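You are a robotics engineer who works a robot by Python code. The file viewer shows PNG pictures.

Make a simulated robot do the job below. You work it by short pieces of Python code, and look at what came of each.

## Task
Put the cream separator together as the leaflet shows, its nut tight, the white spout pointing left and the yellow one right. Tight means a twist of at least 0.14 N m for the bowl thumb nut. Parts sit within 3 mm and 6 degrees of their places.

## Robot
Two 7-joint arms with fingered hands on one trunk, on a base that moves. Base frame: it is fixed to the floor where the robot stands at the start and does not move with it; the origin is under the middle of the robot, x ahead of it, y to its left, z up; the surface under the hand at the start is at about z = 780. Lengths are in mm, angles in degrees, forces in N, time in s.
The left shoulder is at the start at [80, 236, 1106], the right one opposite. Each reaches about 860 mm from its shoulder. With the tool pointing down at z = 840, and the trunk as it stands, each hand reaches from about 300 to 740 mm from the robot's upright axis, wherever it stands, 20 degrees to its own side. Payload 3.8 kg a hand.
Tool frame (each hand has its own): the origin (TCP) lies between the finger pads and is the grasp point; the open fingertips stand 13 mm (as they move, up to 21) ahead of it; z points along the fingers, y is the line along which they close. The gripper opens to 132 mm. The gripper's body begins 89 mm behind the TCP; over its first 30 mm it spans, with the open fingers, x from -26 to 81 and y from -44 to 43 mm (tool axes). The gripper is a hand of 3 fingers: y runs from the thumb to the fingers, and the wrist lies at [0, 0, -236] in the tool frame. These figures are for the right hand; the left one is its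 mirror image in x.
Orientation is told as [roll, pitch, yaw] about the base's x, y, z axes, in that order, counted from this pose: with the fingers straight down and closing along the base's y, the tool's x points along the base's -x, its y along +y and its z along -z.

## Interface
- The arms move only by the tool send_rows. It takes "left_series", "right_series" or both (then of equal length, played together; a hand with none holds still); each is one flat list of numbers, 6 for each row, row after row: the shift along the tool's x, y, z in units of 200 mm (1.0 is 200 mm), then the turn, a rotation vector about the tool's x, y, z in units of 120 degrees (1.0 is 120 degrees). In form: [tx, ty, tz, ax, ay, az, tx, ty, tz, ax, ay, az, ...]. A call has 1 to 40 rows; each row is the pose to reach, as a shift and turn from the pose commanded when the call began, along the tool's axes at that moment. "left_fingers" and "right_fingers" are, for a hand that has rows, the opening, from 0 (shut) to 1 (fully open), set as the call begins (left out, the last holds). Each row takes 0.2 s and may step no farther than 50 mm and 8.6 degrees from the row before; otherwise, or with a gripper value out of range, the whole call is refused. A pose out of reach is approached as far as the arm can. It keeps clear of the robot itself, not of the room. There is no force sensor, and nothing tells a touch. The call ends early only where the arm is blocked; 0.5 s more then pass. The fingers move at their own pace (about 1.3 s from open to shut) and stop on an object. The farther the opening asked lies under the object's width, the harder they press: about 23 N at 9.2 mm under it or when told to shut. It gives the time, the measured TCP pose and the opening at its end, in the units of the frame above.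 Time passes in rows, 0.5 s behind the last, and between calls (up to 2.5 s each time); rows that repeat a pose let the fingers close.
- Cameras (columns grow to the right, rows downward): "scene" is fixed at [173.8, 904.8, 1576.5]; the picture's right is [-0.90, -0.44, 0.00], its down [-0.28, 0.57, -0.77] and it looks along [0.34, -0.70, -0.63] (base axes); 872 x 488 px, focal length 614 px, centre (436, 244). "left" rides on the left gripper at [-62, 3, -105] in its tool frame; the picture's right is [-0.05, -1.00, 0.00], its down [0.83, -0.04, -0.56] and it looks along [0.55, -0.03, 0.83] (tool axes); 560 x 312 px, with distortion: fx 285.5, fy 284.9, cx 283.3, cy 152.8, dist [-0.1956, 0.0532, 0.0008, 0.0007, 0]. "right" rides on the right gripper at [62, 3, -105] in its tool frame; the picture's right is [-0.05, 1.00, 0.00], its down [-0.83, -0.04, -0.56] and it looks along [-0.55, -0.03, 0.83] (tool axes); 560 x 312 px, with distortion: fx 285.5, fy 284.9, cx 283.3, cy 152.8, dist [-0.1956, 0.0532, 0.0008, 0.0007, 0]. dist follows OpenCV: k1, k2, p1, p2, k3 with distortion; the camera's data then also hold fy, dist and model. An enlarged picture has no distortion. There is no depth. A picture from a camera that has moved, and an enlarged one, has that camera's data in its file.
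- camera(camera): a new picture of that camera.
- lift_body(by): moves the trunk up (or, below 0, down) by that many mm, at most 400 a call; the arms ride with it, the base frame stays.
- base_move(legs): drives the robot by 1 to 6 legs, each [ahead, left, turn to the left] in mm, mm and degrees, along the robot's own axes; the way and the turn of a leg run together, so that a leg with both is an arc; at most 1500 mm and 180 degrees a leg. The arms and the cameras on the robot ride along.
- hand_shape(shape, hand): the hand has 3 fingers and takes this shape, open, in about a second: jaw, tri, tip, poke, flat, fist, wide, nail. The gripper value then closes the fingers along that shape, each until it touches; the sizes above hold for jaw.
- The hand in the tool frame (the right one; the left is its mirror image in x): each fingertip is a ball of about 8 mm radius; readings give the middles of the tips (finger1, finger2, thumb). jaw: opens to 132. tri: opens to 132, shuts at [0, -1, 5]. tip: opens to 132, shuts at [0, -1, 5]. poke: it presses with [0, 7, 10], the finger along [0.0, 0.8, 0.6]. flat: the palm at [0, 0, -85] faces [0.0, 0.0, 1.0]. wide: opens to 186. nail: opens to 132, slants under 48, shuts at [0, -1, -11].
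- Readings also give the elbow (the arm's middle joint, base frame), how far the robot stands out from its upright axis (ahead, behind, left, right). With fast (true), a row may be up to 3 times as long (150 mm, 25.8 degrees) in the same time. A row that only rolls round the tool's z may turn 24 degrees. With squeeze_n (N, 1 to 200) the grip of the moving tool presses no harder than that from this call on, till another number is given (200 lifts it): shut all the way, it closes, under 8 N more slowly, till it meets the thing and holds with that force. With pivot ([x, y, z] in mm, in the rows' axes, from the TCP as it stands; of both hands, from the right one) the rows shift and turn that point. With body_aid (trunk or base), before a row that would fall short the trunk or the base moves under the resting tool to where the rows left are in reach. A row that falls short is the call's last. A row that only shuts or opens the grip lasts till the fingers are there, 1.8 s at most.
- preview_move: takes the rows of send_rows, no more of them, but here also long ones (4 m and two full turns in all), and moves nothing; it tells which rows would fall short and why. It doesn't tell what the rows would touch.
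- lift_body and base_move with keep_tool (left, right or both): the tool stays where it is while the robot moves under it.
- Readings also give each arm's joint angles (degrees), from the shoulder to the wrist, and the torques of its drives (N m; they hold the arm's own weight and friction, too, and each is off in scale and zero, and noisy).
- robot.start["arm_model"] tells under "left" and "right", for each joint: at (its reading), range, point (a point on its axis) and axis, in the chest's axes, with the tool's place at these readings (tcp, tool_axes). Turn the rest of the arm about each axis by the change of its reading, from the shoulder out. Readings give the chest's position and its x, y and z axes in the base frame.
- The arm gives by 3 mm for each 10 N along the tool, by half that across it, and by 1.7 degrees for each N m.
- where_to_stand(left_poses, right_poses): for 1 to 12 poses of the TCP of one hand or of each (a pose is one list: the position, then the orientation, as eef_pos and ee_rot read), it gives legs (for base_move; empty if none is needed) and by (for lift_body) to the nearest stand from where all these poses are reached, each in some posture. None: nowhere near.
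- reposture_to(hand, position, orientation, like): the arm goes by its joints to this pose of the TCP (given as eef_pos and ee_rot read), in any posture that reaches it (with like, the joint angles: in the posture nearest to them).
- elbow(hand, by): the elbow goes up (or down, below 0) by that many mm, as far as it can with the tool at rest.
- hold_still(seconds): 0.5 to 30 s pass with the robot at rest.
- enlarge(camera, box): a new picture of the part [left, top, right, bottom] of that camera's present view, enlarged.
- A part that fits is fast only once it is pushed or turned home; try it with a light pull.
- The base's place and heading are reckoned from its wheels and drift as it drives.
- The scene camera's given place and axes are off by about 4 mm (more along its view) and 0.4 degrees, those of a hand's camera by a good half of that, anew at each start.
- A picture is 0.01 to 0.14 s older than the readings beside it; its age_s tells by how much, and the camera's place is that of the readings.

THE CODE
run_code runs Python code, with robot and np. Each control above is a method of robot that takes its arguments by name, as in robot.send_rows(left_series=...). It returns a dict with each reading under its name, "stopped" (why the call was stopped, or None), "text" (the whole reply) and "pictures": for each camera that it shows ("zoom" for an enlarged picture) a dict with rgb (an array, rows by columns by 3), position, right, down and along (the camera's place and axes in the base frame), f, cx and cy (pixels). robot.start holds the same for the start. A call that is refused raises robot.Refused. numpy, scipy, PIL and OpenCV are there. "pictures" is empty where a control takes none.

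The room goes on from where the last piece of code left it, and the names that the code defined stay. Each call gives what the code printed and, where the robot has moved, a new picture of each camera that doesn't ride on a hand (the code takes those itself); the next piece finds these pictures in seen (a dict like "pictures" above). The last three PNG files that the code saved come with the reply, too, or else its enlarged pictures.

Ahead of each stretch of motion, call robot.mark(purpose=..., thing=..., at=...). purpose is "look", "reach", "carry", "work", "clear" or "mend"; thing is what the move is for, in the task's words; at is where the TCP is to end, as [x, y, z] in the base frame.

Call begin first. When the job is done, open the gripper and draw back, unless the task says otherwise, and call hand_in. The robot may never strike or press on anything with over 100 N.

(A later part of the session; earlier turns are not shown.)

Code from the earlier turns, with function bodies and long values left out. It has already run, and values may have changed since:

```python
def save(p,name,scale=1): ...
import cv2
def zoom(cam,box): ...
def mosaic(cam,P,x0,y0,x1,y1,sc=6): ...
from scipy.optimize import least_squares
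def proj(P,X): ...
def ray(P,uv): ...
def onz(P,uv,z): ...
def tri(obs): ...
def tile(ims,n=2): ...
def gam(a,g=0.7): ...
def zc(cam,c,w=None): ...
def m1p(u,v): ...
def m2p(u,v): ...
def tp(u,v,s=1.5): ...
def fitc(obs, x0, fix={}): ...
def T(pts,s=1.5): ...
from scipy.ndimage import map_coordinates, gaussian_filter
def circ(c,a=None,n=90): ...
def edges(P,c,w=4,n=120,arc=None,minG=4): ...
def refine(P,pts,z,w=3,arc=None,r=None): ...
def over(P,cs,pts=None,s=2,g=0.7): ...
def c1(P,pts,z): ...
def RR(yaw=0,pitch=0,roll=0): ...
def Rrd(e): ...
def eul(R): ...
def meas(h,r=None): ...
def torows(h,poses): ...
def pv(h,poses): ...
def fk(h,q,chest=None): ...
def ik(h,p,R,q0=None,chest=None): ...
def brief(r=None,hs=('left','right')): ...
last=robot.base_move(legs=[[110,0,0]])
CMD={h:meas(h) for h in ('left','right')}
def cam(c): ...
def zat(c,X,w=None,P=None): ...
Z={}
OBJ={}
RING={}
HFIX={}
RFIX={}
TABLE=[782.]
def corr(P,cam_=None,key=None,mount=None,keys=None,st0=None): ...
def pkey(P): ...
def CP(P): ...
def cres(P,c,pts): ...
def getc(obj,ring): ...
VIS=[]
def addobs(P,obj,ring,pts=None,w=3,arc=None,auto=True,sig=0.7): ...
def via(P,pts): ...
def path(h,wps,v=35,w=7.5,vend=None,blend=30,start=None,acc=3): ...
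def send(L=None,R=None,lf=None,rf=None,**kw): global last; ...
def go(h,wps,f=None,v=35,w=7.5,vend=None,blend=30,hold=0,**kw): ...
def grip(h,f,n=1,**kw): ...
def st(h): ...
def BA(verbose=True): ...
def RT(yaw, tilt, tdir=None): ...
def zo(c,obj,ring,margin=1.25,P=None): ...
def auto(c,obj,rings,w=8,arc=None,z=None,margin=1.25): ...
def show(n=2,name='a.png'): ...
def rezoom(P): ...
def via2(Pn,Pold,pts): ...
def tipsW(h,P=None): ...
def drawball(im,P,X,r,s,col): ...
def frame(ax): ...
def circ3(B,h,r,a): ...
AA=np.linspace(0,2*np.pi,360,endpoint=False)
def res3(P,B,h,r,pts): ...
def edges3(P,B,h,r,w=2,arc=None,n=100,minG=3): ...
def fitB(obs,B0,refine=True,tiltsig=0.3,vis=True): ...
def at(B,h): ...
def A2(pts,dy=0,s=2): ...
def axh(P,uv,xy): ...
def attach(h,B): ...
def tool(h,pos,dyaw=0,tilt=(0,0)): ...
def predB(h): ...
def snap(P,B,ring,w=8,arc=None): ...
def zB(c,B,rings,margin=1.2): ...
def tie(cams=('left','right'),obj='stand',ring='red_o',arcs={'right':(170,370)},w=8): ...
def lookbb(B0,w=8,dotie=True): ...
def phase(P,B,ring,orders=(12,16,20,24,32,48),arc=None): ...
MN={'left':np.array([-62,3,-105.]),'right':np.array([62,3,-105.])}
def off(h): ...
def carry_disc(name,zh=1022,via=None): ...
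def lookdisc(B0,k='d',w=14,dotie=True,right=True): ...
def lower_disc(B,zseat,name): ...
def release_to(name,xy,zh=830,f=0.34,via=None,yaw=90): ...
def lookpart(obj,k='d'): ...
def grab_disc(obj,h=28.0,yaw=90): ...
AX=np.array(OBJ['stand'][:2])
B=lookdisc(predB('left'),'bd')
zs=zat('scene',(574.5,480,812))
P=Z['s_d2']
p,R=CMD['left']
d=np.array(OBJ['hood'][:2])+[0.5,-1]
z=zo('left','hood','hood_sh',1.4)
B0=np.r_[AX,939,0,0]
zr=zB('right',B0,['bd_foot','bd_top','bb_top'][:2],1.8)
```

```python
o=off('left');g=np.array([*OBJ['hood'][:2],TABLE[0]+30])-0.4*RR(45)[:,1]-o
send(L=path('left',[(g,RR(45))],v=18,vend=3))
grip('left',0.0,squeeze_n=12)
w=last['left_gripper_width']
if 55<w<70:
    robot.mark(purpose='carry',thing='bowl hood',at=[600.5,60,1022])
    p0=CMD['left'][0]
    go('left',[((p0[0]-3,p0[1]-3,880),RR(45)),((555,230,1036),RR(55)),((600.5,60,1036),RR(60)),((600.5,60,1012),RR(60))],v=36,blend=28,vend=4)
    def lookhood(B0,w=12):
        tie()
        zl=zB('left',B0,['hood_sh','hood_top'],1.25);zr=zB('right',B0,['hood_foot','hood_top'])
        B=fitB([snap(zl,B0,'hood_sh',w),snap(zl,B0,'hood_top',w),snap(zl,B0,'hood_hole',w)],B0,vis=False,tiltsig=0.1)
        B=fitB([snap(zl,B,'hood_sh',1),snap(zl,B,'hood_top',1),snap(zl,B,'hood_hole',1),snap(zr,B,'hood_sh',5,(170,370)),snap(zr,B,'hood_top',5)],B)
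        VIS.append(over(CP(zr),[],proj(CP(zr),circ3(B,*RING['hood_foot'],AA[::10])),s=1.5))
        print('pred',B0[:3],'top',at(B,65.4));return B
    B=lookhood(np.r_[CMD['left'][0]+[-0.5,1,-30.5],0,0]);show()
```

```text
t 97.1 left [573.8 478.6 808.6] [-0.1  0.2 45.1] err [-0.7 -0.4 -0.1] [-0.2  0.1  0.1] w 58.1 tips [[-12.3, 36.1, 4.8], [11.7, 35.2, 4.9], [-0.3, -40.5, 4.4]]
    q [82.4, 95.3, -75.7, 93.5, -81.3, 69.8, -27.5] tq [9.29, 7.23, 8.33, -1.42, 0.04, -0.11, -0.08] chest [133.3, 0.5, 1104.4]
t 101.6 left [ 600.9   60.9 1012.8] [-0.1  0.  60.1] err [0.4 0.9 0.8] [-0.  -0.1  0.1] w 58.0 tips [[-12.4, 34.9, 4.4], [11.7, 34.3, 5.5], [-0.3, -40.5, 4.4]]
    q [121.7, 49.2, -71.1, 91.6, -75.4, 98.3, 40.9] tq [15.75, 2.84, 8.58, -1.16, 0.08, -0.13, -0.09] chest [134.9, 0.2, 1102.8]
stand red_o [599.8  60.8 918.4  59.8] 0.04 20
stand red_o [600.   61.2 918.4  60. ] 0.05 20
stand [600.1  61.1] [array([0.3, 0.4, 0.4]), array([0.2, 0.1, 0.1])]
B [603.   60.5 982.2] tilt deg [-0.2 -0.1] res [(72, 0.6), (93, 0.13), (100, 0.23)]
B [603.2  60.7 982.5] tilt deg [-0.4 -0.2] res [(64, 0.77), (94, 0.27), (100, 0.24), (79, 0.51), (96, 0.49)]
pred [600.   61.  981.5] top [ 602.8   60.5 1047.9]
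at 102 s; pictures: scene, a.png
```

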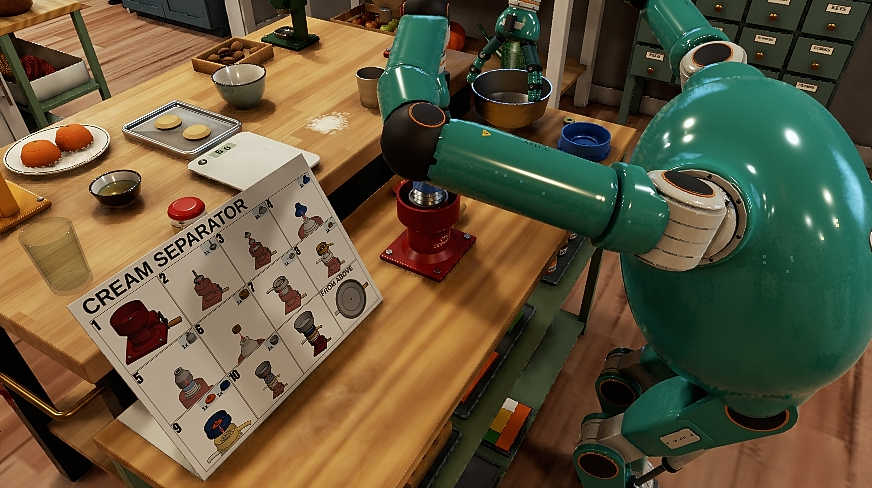

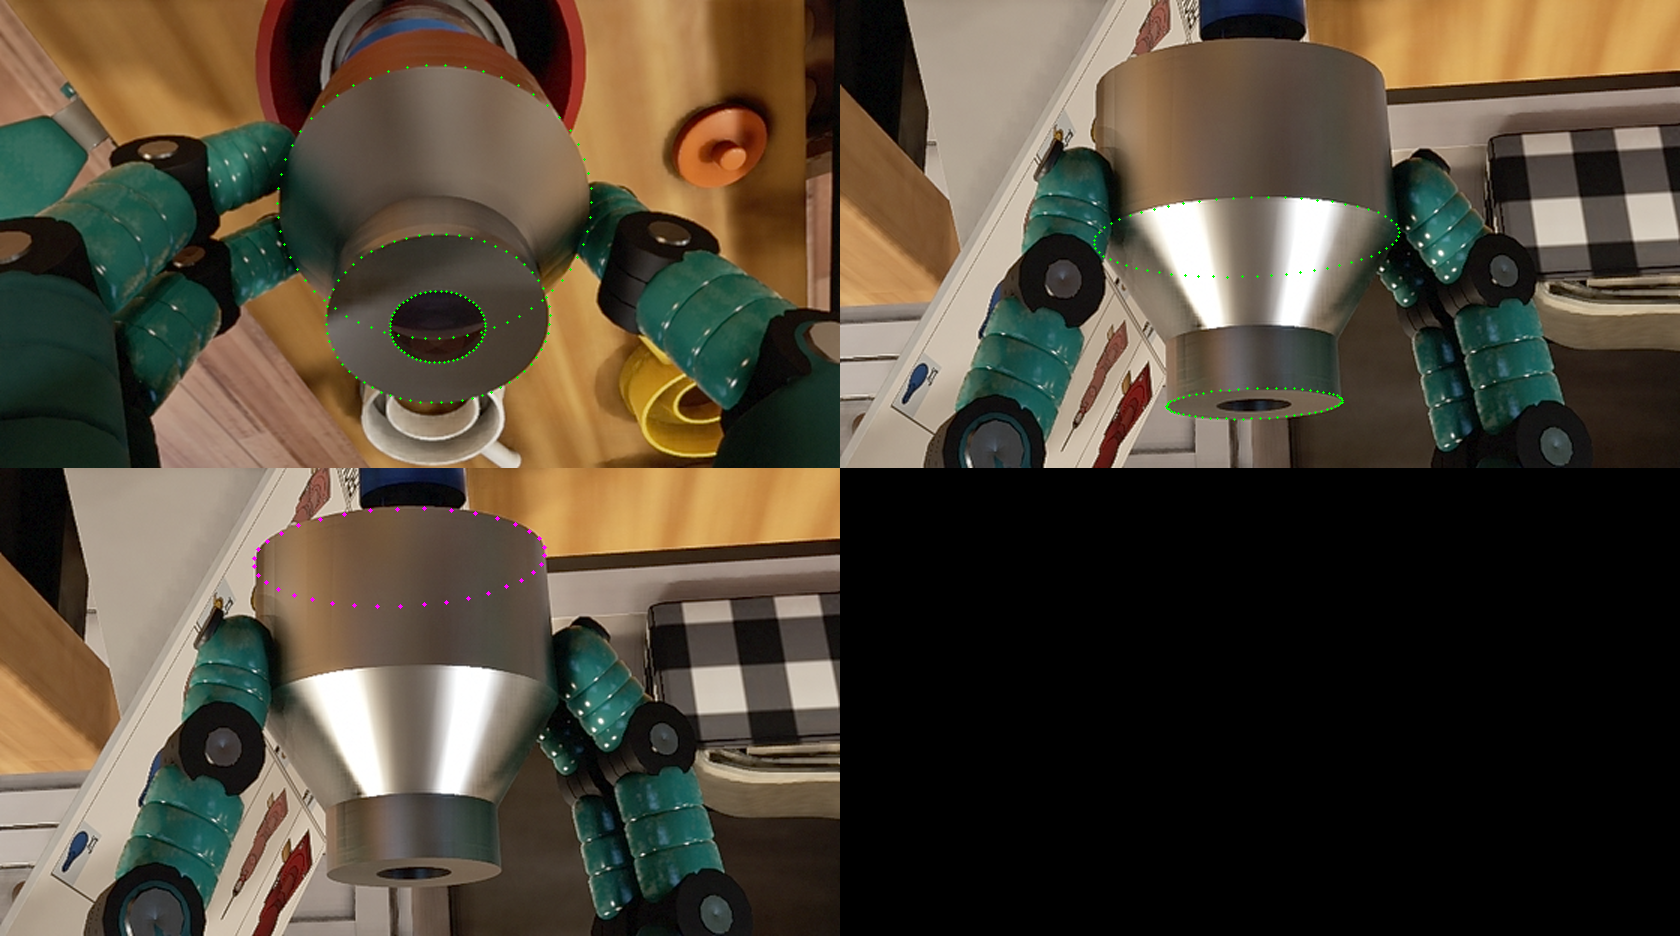

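```python
AX=np.array(OBJ['stand'][:2]);attach('left',B)
robot.mark(purpose='carry',thing='bowl hood',at=list(map(float,tool('left',[*AX,908])[0])))
go('left',[tool('left',[*AX,962]),tool('left',[*AX,916])],v=10,blend=5,vend=2,)
B=lookhood(predB('left'));show()
```

```text
t 104.2 left [598.3  61.  946.8] [ 0.3  0.5 60. ] err [0.8 0.5 1.3] [-0.1  0.2 -0. ] w 58.0 tips [[-12.4, 34.9, 4.4], [11.7, 34.3, 5.5], [-0.3, -40.5, 4.4]]
    q [115.2, 49.3, -73.5, 96.0, -80.4, 92.3, 42.5] tq [15.57, 3.05, 8.84, -1.07, 0.01, -0.17, -0.2] chest [134.9, 0.2, 1102.8]
stand red_o [600.2  61.5 918.4  59.4] 0.07 20
stand red_o [600.1  61.1 918.4  60.1] 0.07 20
stand [600.1  61.1] [array([0.1, 0.2, 1. ]), array([0.2, 0.2, 0. ])]
B [600.   61.6 914.6] tilt deg [0.3 0.1] res [(60, 0.33), (96, 0.12), (66, 0.38)]
B [599.9  61.8 915. ] tilt deg [0.5 0.1] res [(57, 0.45), (94, 0.44), (68, 0.32), (75, 0.27), (84, 0.52)]
pred [600.1  61.1 916. ] top [600.4  61.9 980.4]
at 104 s; pictures: scene, a.png
```

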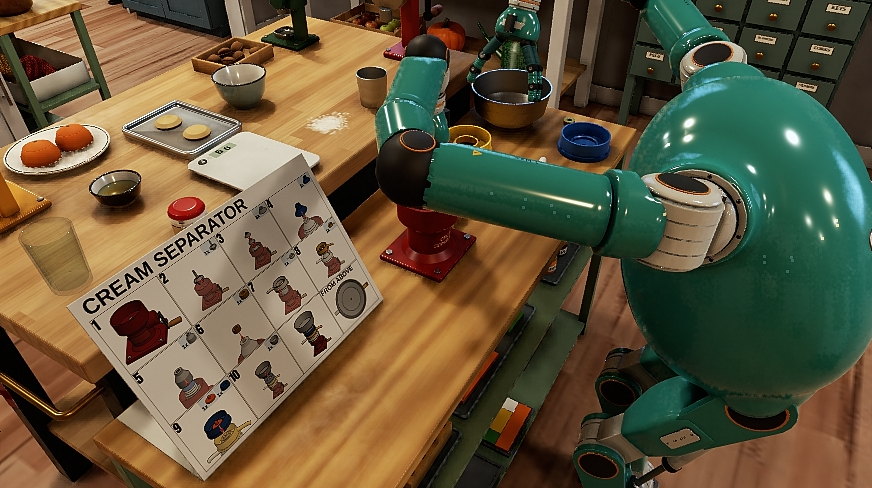

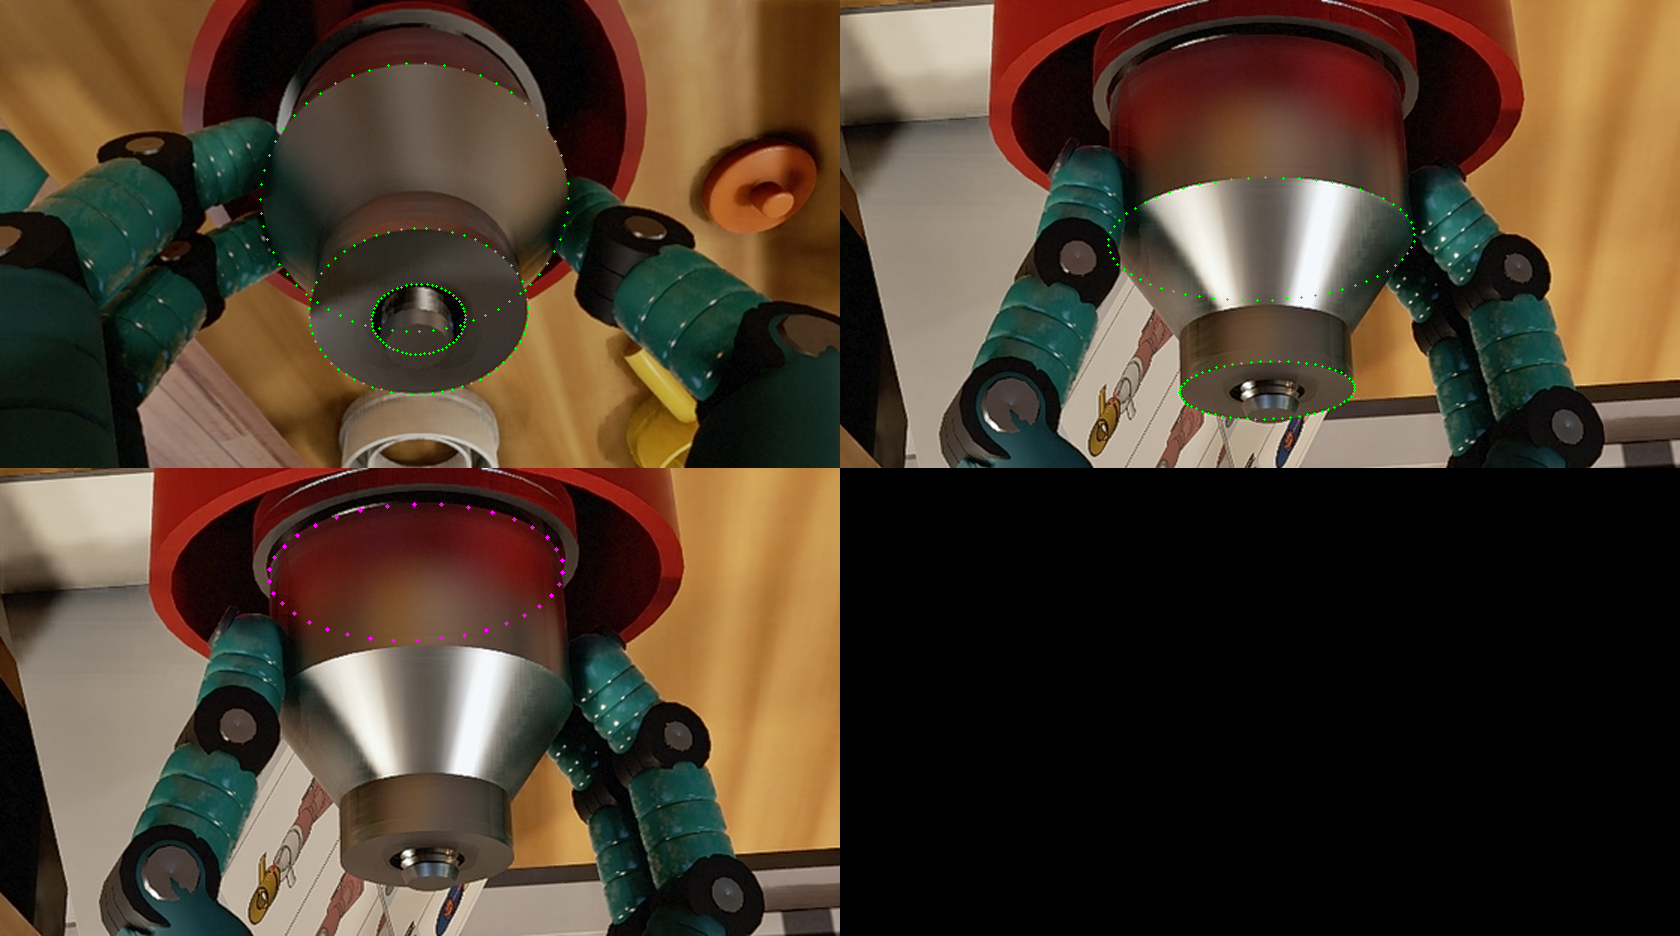

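```python
send(L=[tool('left',[AX[0],AX[1]-0.3,z]) for z in (914,912,910,908.5,907,906)]);st('left')
B=lookhood(predB('left')+[0,0,1,0,0]);show()
```

```text
t 105.6 left [597.6  59.6 938.4] [ 0.2  0.5 60. ] err [ 0.1 -0.6  2.9] [-0.2  0.1 -0. ] w 57.6 tips [[-12.4, 34.9, 4.4], [11.7, 34.3, 5.5], [-0.3, -40.5, 4.4]]
    q [114.5, 49.0, -73.8, 96.2, -81.1, 91.6, 42.7] tq [13.4, 2.39, 7.39, -0.53, 0.0, -0.31, -0.06] chest [134.7, 0.2, 1102.8]
stand red_o [599.2  60.1 918.4  60.1] 0.1 20
stand red_o [599.8  60.8 918.4  60. ] 0.07 20
stand [600.1  61.1] [array([ 0.7,  0.8, -0.1]), array([ 0.2, -0. ,  0.1])]
B [600.3  60.6 907.5] tilt deg [ 0.  -0.4] res [(68, 0.29), (87, 0.16), (69, 0.37)]
B [600.1  60.7 908.1] tilt deg [ 0.3 -0.2] res [(61, 0.42), (89, 0.64), (58, 0.42), (77, 0.35), (82, 0.67)]
pred [600.1  60.8 907. ] top [600.5  60.5 973.5]
at 106 s; pictures: scene, a.png
```

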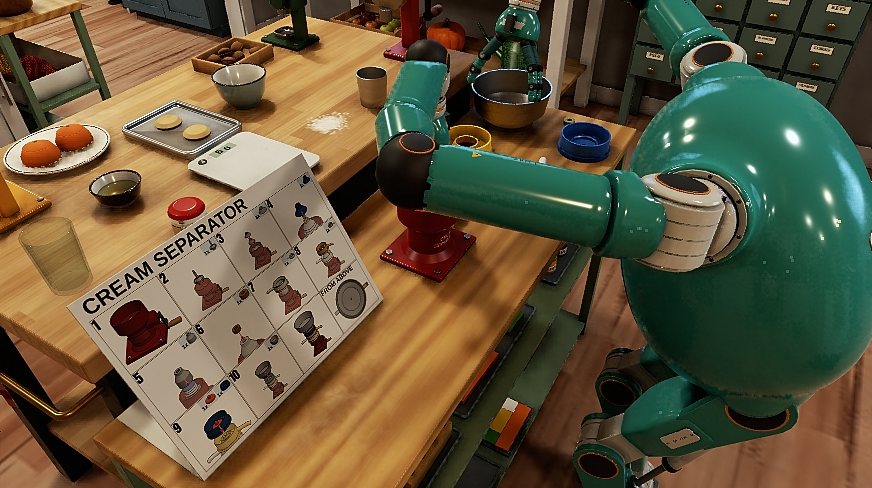

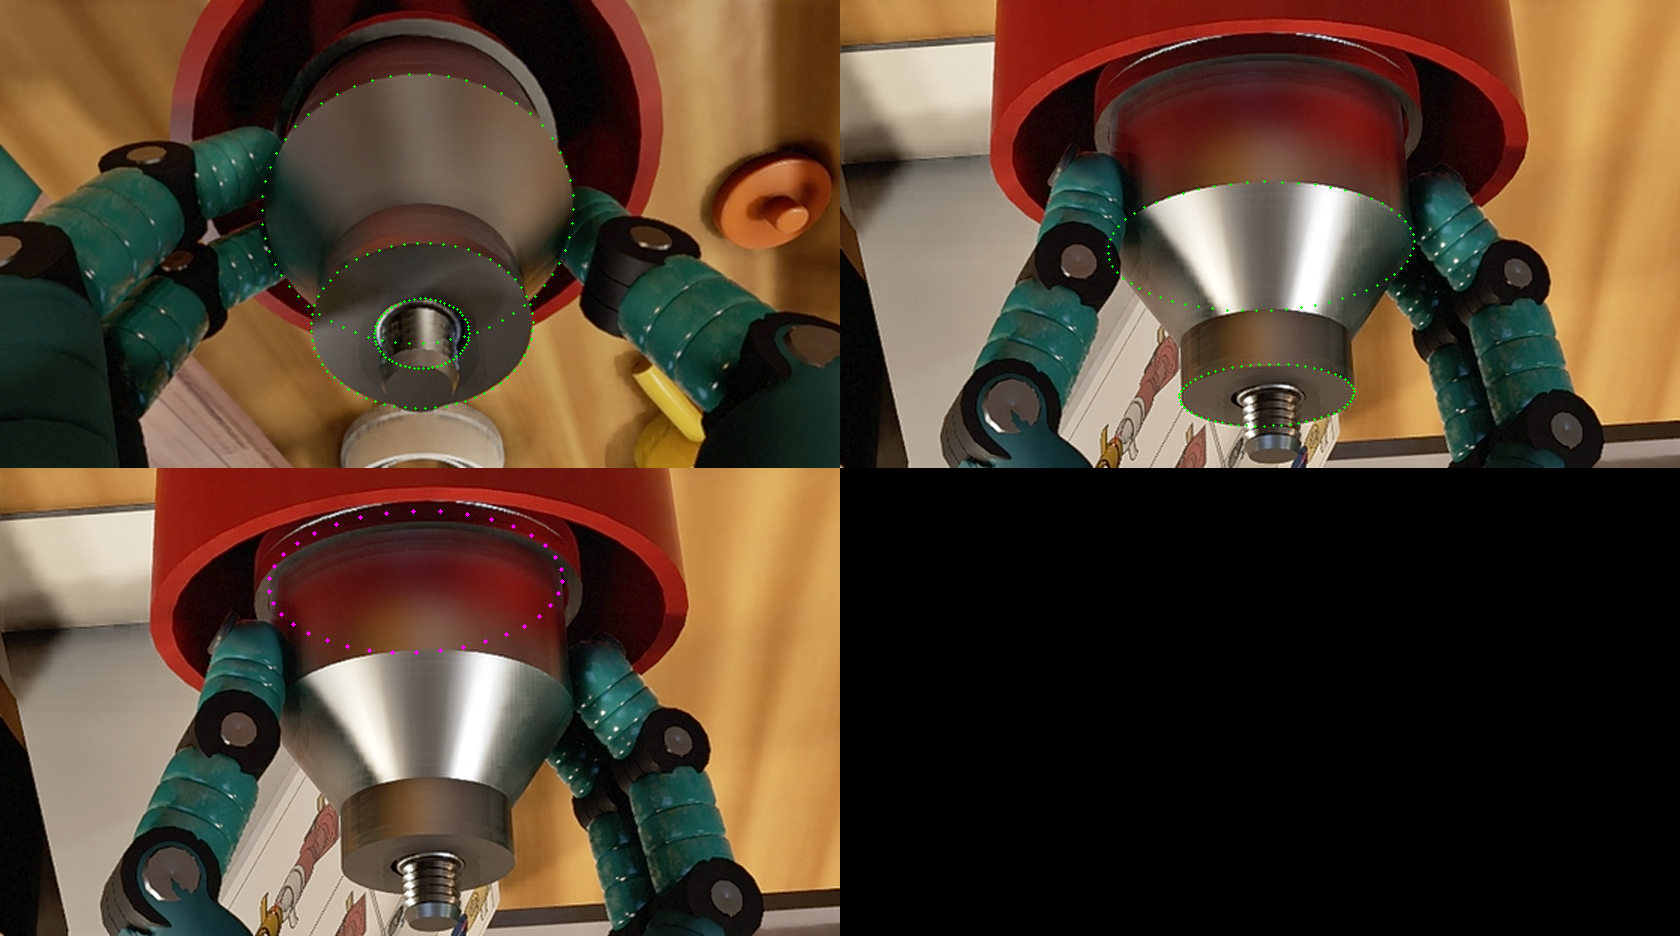

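```python
RLo=RT(95,25,275);PLo=np.array([560,310,1050.])
print(ik('left',PLo,RLo))
nut=np.array(OBJ['nut'][:2]);print(nut,RING['nut_top'])
pl=path('left',[((599,61,1020),RR(60)),((580,180,1050),RT(80,10,265)),(PLo,RLo)],v=32,blend=30)
pr=path('right',[((500,-480,980),RR(25)),((nut[0]-6,nut[1],920),RR(18)),((nut[0]-2,nut[1],835),RR(18))],v=36,blend=30,vend=5)
print(pv('left',pl));print(pv('right',pr));print(len(pl),len(pr))
q,e=ik('right',*pr[-1]);print(q,fk('right',q)[2][[3,5]])
```

```text
(array([110.5, 100.3, -70. , 101.8, -51.6,  85.7,  35.5]), np.float64(0.0017951827800750033))
[ 486.2 -548.6] [np.float64(32.53402935731352), np.float64(14.285474998264544)]
every row is in reach
left fingertips at the last pose, as now bent (base frame): [[524.0, 316.0, 1041.0], [527.0, 295.0, 1051.0], [599.0, 312.0, 1047.0]]
every row is in reach
right fingertips at the last pose, as now bent (base frame): [[449.0, -482.0, 830.0], [472.0, -475.0, 830.0], [507.0, -620.0, 831.0]]
14 18
[  73.1  113.8  -74.9  101.8  106.7  -63.  -102.9] [[ 213.6 -544.4 1198.6]
 [ 484.1 -548.5 1071.3]]
at 106 s; pictures: scene
```

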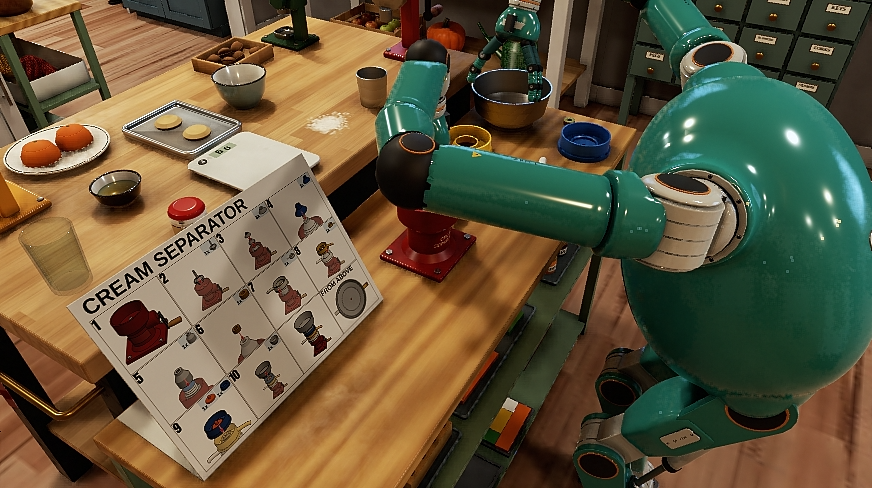

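```python
OBJ['nut']=[495,-570,None];RING['nut_top']=[12,15];RING['nut_foot']=[0,15];HFIX['nut_foot']=(0,0.2)
zs=zat('scene',(495,-570,790))
im=zs['rgb'];c=proj(CP(zs),[495,-570,790])[0].astype(int);print(c)
crop=gam(im[c[1]-50:c[1]+50,c[0]-70:c[0]+70]);save(crop,'a.png',8)
P=Z['r_ch'];c2=proj(CP(P),[495,-570,790])[0].astype(int);print(c2);save(gam(P['rgb'][c2[1]-40:c2[1]+40,c2[0]-50:c2[0]+60]),'b.png',8)
```

```text
[444 219]
[211 247]
at 106 s; pictures: a.png, b.png
```

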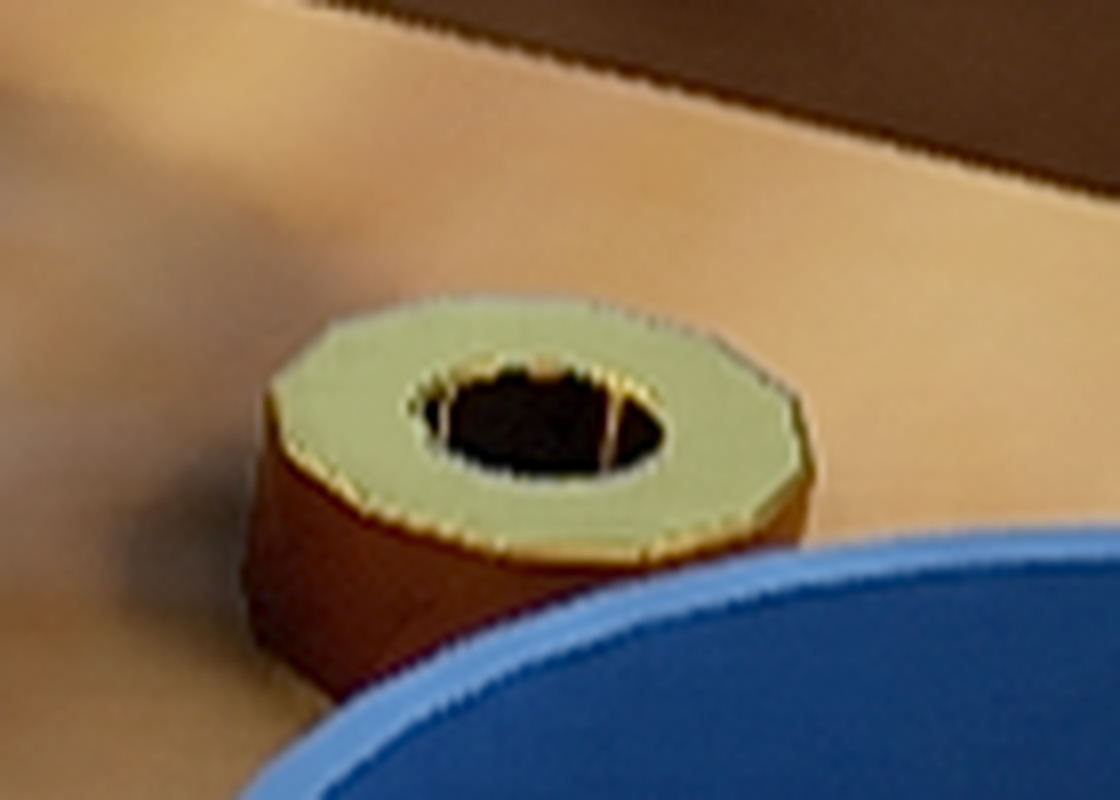

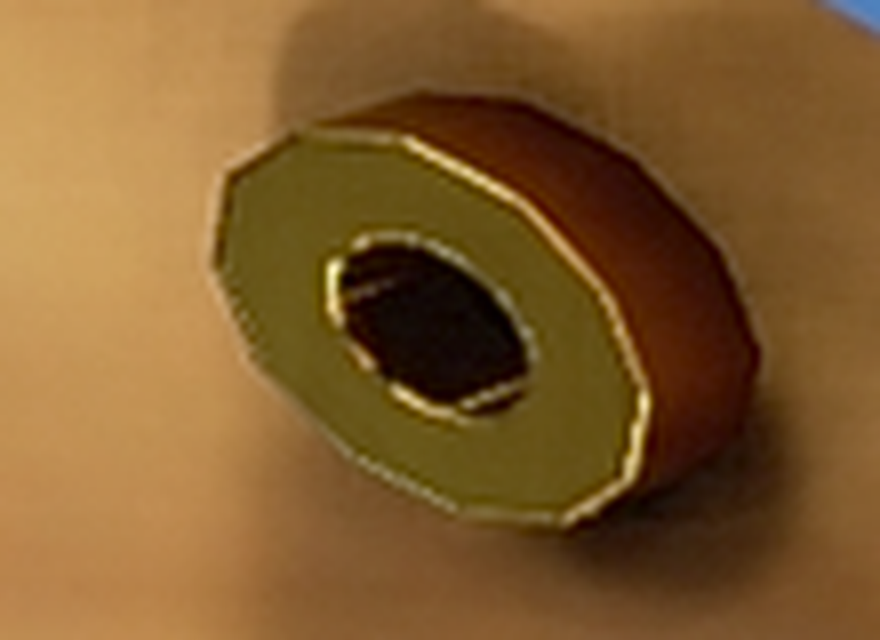

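```python
f1=lambda pts:np.array(pts)/8+[c[0]-70,c[1]-50]
f2=lambda pts:np.array(pts)/8+[c2[0]-50,c2[1]-40]
addobs(zs,'nut','nut_top',f1([(268,390),(330,325),(440,295),(580,298),(710,335),(797,395),(813,470),(755,530),(650,558),(505,555),(370,515),(283,450)]),auto=False)
addobs(P,'nut','nut_top',f2([(212,262),(222,178),(295,130),(405,140),(520,200),(608,298),(650,405),(637,482),(568,527),(460,515),(345,455),(250,358)]),auto=False)
addobs(P,'nut','nut_foot',f2([(420,92),(525,100),(635,160),(720,255),(760,355)]),auto=False)
RFIX['nut_foot']=(15,0.1);BA(['nut','nut_top','nut_foot','ch','tank'])
nut=np.array(OBJ['nut'][:2])
if np.linalg.norm(nut-[495,-570])<8:
    p,R=CMD['left']
    robot.mark(purpose='clear',thing='bowl hood',at=list(PLo))
    send(L=[(p+[0,0,1],R),(p+[0,0,2],R)],lf=0.68)
    pl=path('left',[((599,61,1020),RR(60)),((580,180,1050),RT(80,10,265)),(PLo,RLo)],v=32,blend=30)
    pr=path('right',[((495,-480,980),RR(25)),((nut[0]-8,nut[1],920),RR(18)),((nut[0]-1,nut[1],832),RR(18))],v=36,blend=30,vend=5)
    robot.mark(purpose='reach',thing='bowl thumb nut',at=[nut[0],nut[1],794])
    send(L=pl,R=pr,rf=0.38);st('left');st('right')
    save(tile([gam(cam('left')),gam(cam('right'))],1),'a.png',2)
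```

```text
mount scene -1.62 -2.41 0.51 -0.45 -0.02 0.01 | sd 1.27 1.23 1.29 0.05 0.06 0.05
mount left -0.70 -0.18 6.09 0.02 -0.02 0.02 | sd 0.32 0.65 0.91 0.04 0.05 0.06
mount right -1.56 2.92 3.43 -0.07 -0.15 0.03 | sd 0.49 0.87 0.81 0.04 0.05 0.05
table 778.4 sd 1.1
 obj ch 425.36 -456.61 | sd 0.61 0.66
 obj nut 495.41 -567.79 | sd 0.70 0.79
 obj tank 646.16 -516.26 | sd 0.96 1.31
 ring nut_foot -0.04 15.01 | sd 0.19 0.10
 ring nut_top 11.49 15.04 | sd 0.34 0.10
 key right 539.10 -299.50 1102.80 : 0.18 0.16 0.02 0.00 -0.01 -0.01
 key left 626.60 115.60 1041.80 : 0.73 0.83 -0.10 0.01 -0.01 0.00
 key right 538.90 -299.50 1102.80 : 0.18 -0.00 0.12 0.01 -0.01 -0.01
bad: [('left', 'bd', 'bd_foot', 2.8), ('scene', 'ch', 'ch_foot', 2.1), ('scene', 'hood', 'hood_sh', 2.1)]
t 110.7 left [ 559.7  309.  1050.7] [ 0.1 25.3 94.9] err [-0.3 -1.   0.7] [-0.3  0.1 -0.1] w 87.9 tips [[-12.1, 53.1, 5.6], [12.7, 53.5, 5.7], [-0.2, -54.1, 4.3]]
    q [104.4, 99.6, -62.4, 101.3, -52.1, 87.0, 36.2] tq [9.05, 2.79, 8.13, -1.78, 0.43, -0.35, -0.1] chest [133.7, -0.1, 1102.7]
t 110.7 right [ 493.9 -568.2  831.2] [-0.1 -0.2 18.2] err [-0.5 -0.4 -0.8] [-0.  -0.2  0.2] w 50.3 tips [[11.6, 33.2, 4.8], [-11.7, 32.6, 5.0], [0.4, -32.3, 4.0]]
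    q [71.2, 111.8, -73.1, 96.2, 107.9, -63.7, -106.9] tq [6.16, 12.43, 5.35, -2.26, 0.07, 0.13, 0.01] chest [133.7, -0.1, 1102.7]
at 111 s; pictures: scene, a.png
```

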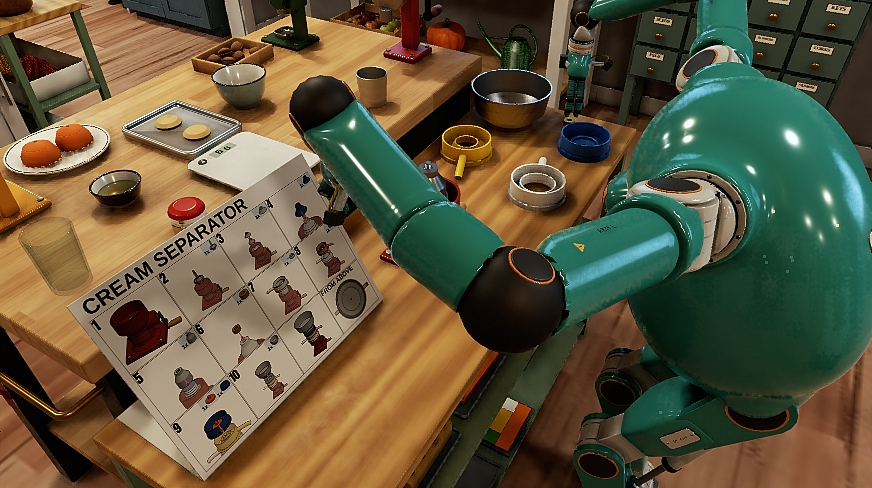

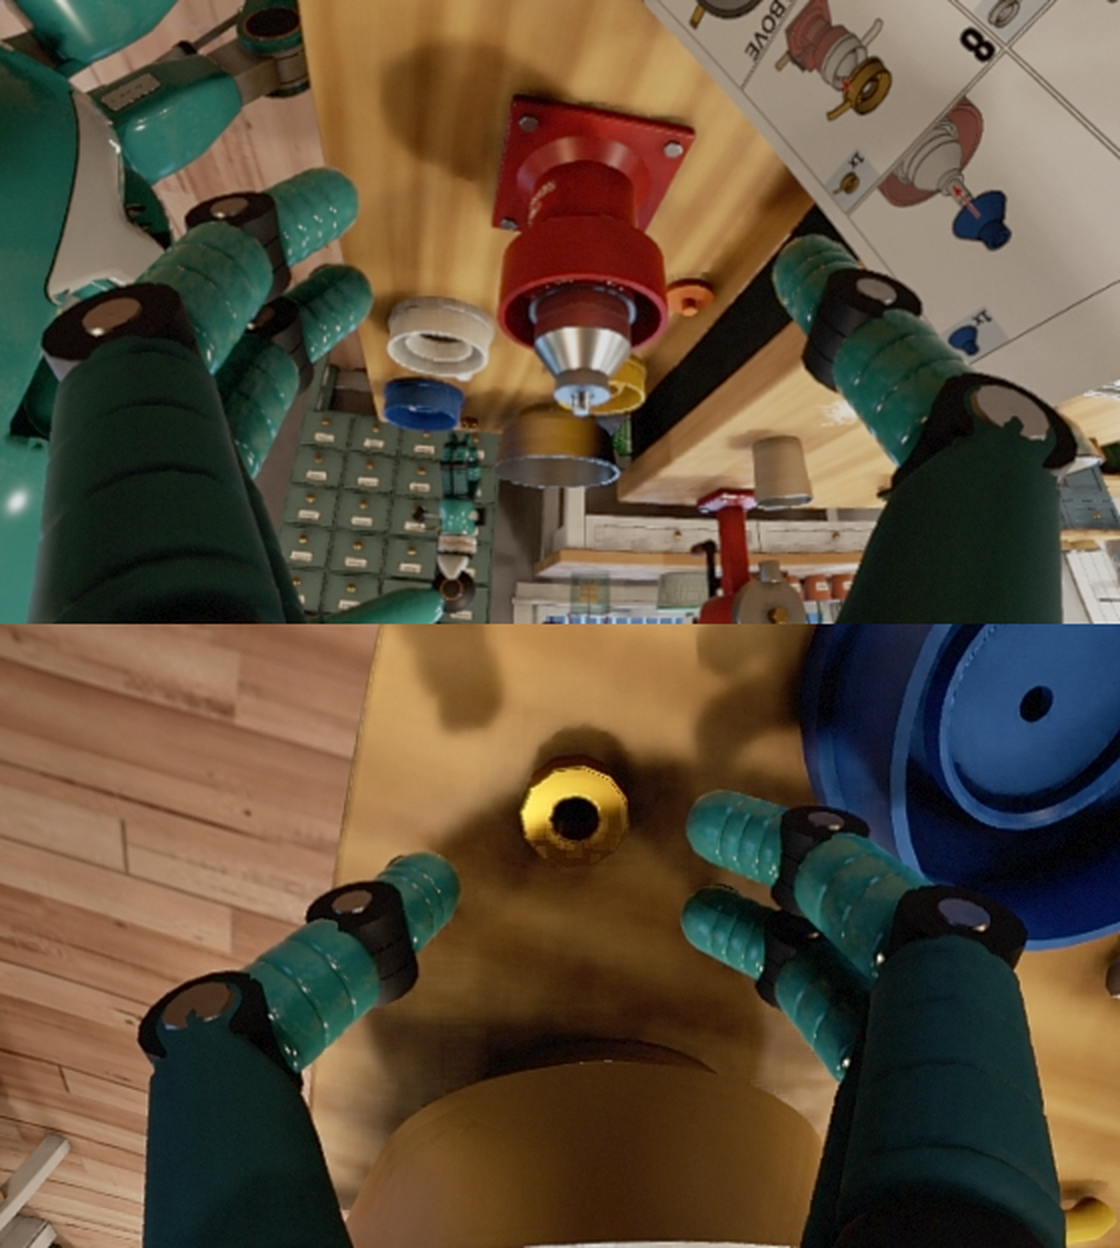

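```python
RING['nut_hole']=[11.5,6.3]
auto('right','nut',['nut_top','nut_hole'],w=20,margin=1.6);auto('right','ch','ch_o',w=8)
auto('left','stand','red_o',arc=(-10,190));auto('left','wh','wh_o');auto('left','tank','tank_o',w=5);auto('scene','tank','tank_o',w=5);auto('scene','ye','ye_o',w=5)
BA(['nut','nut_top','nut_hole','ch','tank','tank_o','stand','wh','ye']);o=off('right');print(o)
z=zc('right',(287,130),230);z['cam']='right'
im=cv2.resize(gam(z),None,fx=1.5,fy=1.5,interpolation=cv2.INTER_CUBIC)
for X in CMD['right'][0]+o+np.array(last['right_fingertips'])@CMD['right'][1].T: drawball(im,CP(z),X,8,1.5,(255,255,0))
VIS.append(im);show()
```

```text
nut nut_top [ 498.1 -565.5  789.9   15.3] 0.11 20
nut nut_hole [ 497.8 -566.9  789.9    6.6] 0.05 20
ch ch_o [ 426.8 -454.2  822.    60.8] 0.09 20
stand red_o [601.   61.1 918.5  59.8] 0.07 20
wh wh_o [ 469.4 -217.7  822.3   59.9] 0.02 20
tank tank_o [ 646.9 -517.   876.6  103.9] 0.34 20
tank tank_o [ 646.3 -518.1  876.6  103.8] 0.09 20
ye ye_o [ 682.6 -313.1  823.    59.9] 0.03 20
mount scene -0.86 -3.16 0.84 -0.48 -0.06 -0.04 | sd 1.00 1.01 1.16 0.04 0.05 0.04
mount left -0.62 -0.24 6.18 0.01 0.01 -0.00 | sd 0.32 0.58 0.79 0.04 0.05 0.05
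mount right -2.10 2.77 3.62 -0.08 -0.10 0.01 | sd 0.44 0.75 0.72 0.04 0.05 0.04
table 778.4 sd 0.9
 obj ch 426.09 -456.25 | sd 0.51 0.51
 obj nut 496.43 -567.64 | sd 0.58 0.59
 obj stand 600.29 61.00 | sd 0.27 0.27
 obj tank 646.27 -514.88 | sd 0.62 0.89
 obj wh 468.67 -218.06 | sd 0.35 0.37
 obj ye 683.68 -313.97 | sd 0.46 0.44
 ring nut_hole 10.35 6.70 | sd 0.38 0.06
 ring nut_top 11.30 14.69 | sd 0.31 0.07
 ring tank_o 99.36 103.50 | sd 0.51 0.15
 key right 538.90 -299.50 1102.80 : 0.20 0.06 0.16 0.01 -0.01 -0.01
 key right 434.20 -584.30 936.60 : -1.62 -0.72 -0.00 -0.01 0.04 -0.01
 key left 548.80 409.40 1117.90 : -1.08 0.81 0.25 -0.02 -0.02 -0.02
bad: [('left', 'bd', 'bd_foot', 2.9), ('scene', 'ch', 'ch_foot', 2.2), ('scene', 'hood', 'hood_sh', 2.1), ('right', 'nut', 'nut_top', 2.1), ('right', 'nut', 'nut_hole', 1.3)]
[-1.9 -0.9 -0.4]
at 111 s; pictures: a.png
```

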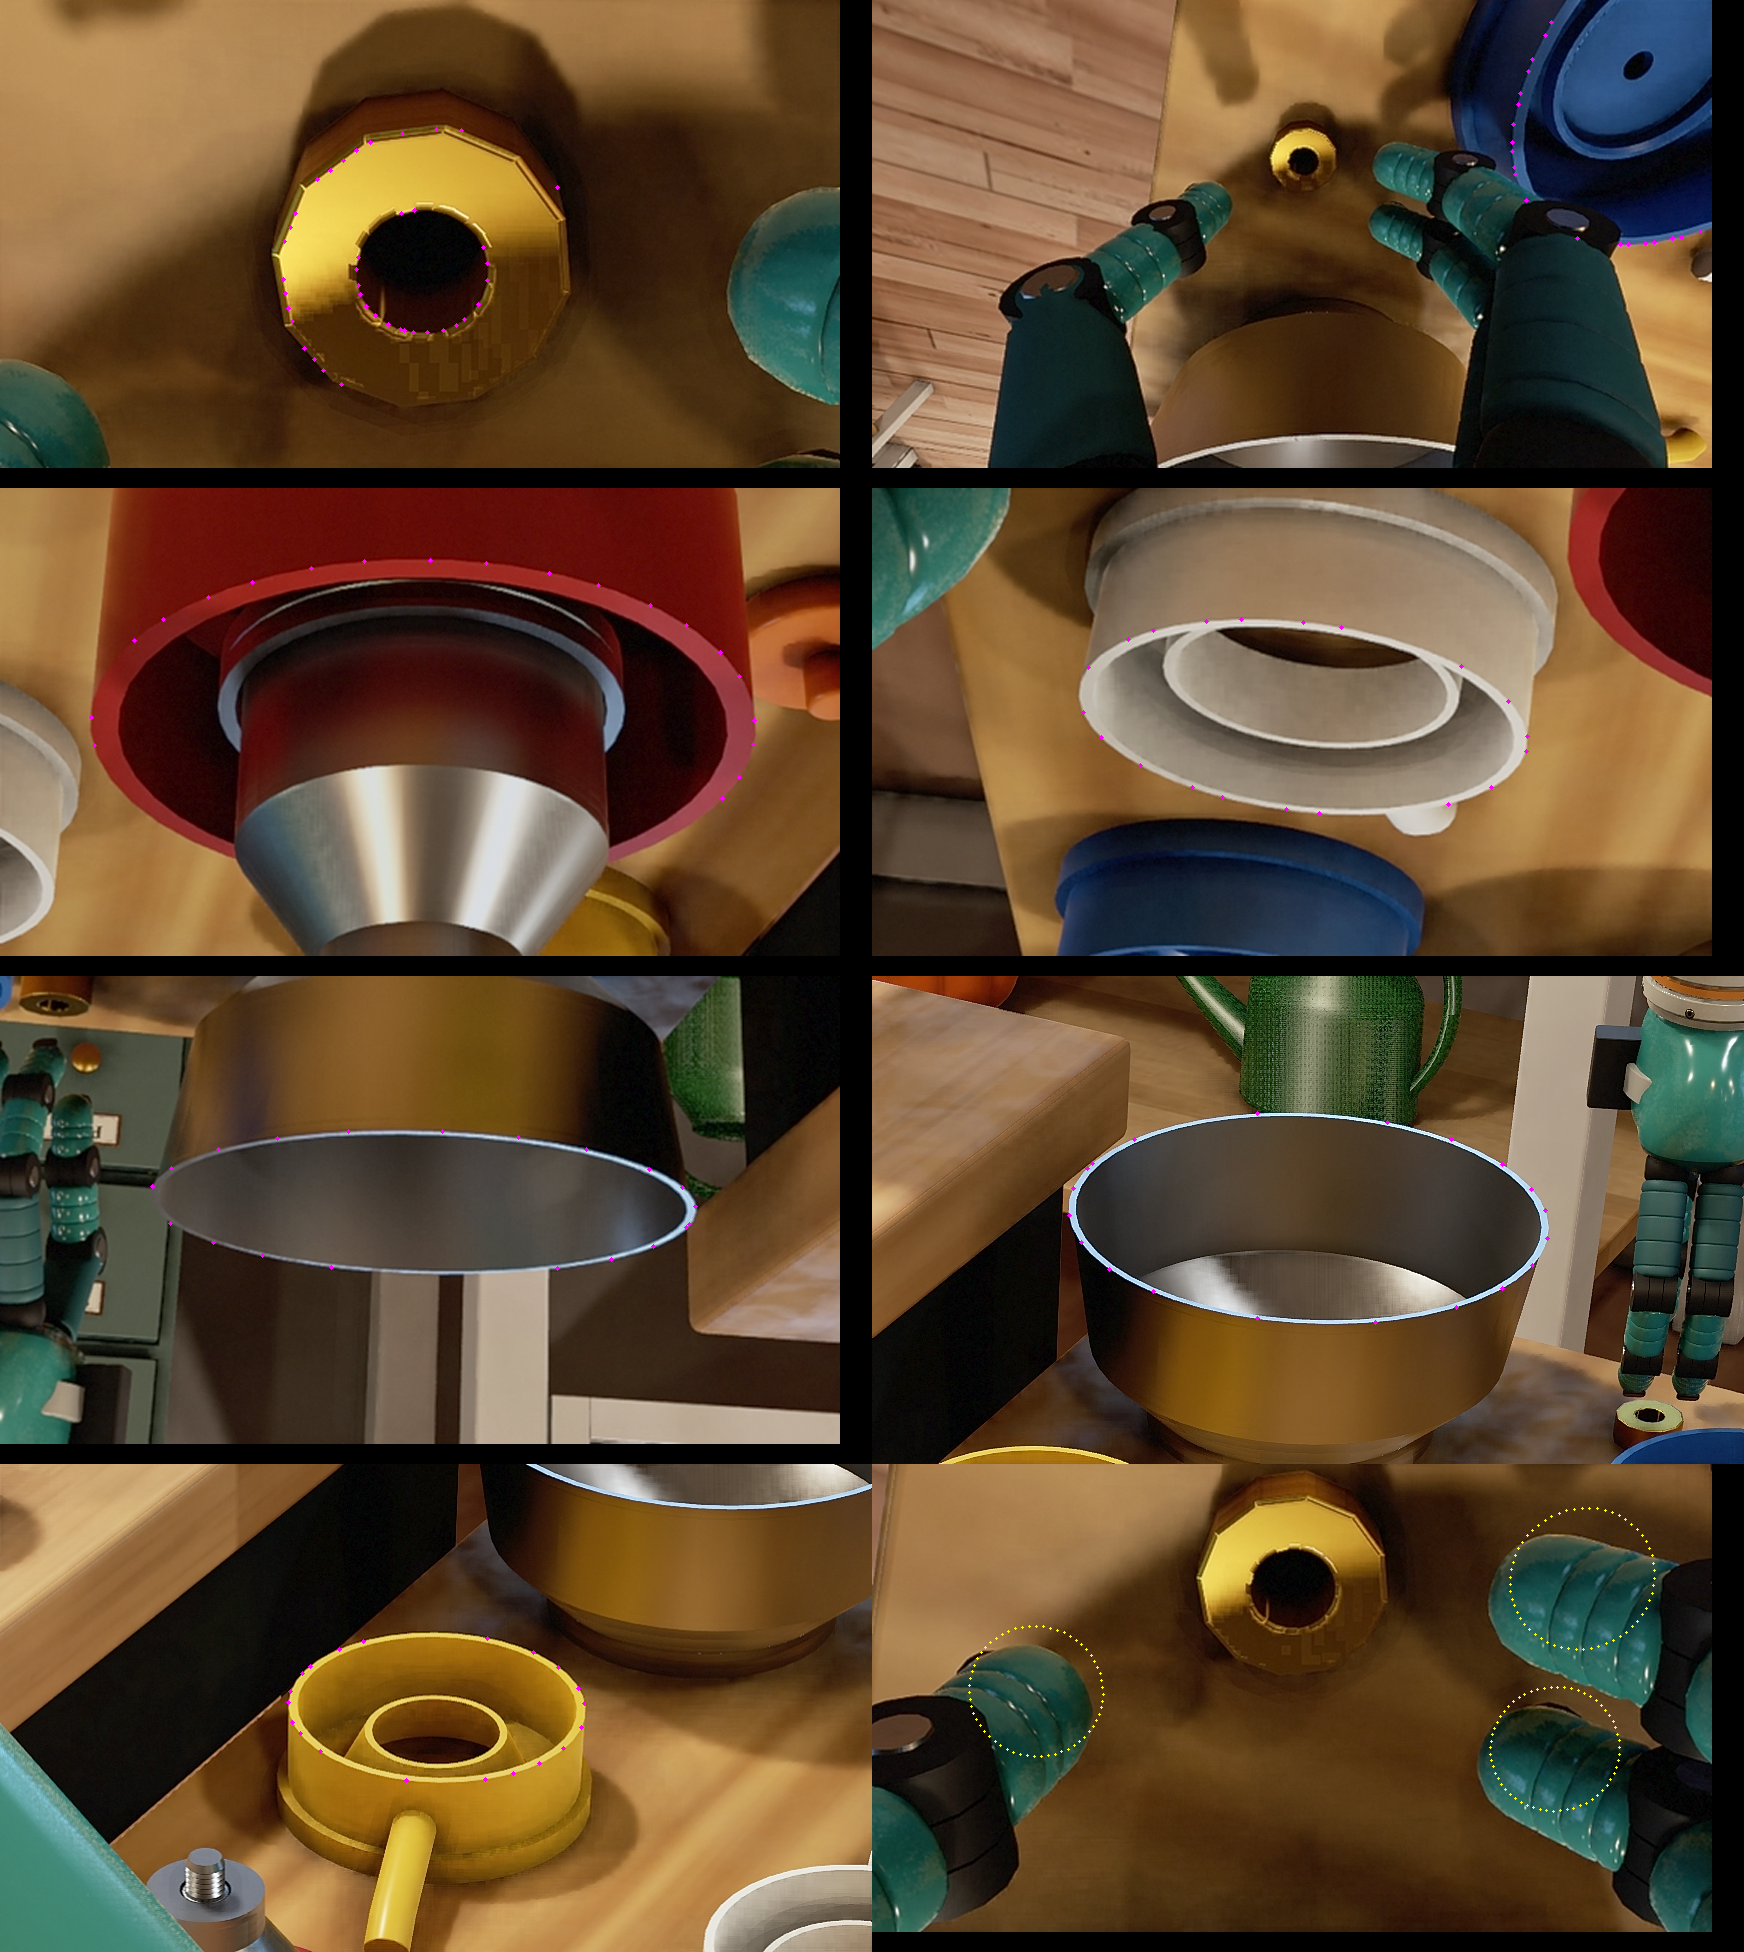

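```python
def tipcal(h,arcs,box):
    z=zc(h,*box);z['cam']=h
    R=np.stack([z['right'],z['down'],z['along']],1)
    Rt=meas(h)[1];Rc=Rt.T@R  # cam axes in tool
    tips=np.array(last[h+'_fingertips']);tips[:2,0]=np.sign(tips[:2,0])*11.8;tips[:2,2]=5.1;tips[2,0]=0;tips[2,2]=4.0;tips[:2,1]=tips[:2,1].mean()
    im=gaussian_filter(z['rgb'].astype(float),(0.8,0.8,0));gr=im[...,1]-im[...,0]
    def pts(m,k,a,r=8):
        X=Rc.T@(tips[k]-MN[h])-m;D=np.linalg.norm(X);d=X/D;u=np.array([1.,0,0]);u=u-d*(u@d);u/=np.linalg.norm(u);v=np.cross(d,u)
        q=X-d*r*r/D+r*np.sqrt(1-(r/D)**2)*(np.cos(a)[:,None]*u+np.sin(a)[:,None]*v)
        return q[:,:2]/q[:,2:]*z['f']+[z['cx'],z['cy']]
    m=np.array([0,0,3.])
    for it in range(4):
        E=[]
        for k,arc in enumerate(arcs):
            a=np.radians(np.linspace(*arc,20));rs=np.linspace(5,11.5,60) if it<2 else np.linspace(6.5,9.5,40)
            Q=np.array([pts(m,k,a,r) for r in rs]);v=map_coordinates(gr,[Q[...,1]-.5,Q[...,0]-.5],order=1)
            j=np.diff(gaussian_filter(v,(1.5,0)),axis=0).argmin(0);E.append((k,a,(Q[j,np.arange(20)]+Q[j+1,np.arange(20)])/2))
        def f(m):
            o=[]
            for k,a,e in E:
                p=pts(m,k,a);n=pts(m,k,a,8.1)-p;n/=np.linalg.norm(n,axis=1,keepdims=True);o.append(((e-p)*n).sum(1))
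            return np.concatenate(o)
        s=least_squares(f,m,loss='soft_l1');m=s.x
    out=cv2.resize(gam(z),None,fx=1.5,fy=1.5)
    for k,a,e in E:
        for q in e: cv2.circle(out,(int(q[0]*1.5),int(q[1]*1.5)),2,(255,0,255),-1)
        for q in pts(m,k,AA[::8]): cv2.circle(out,(int(q[0]*1.5),int(q[1]*1.5)),1,(255,255,0),-1)
    VIS.append(out);print(h,m,np.std(s.fun));return m
mr=tipcal('right',[(100,260),(100,250),(-90,30)],((287,130),230))
ml=tipcal('left',[(-100,60),(-70,60),(150,280)],((287,130),330));show()
```

```text
right [-0.7  1.1  2. ] 1.4758854407211823
left [ 0.2  0.5 -0.4] 1.6539738206083414
at 111 s; pictures: a.png
```

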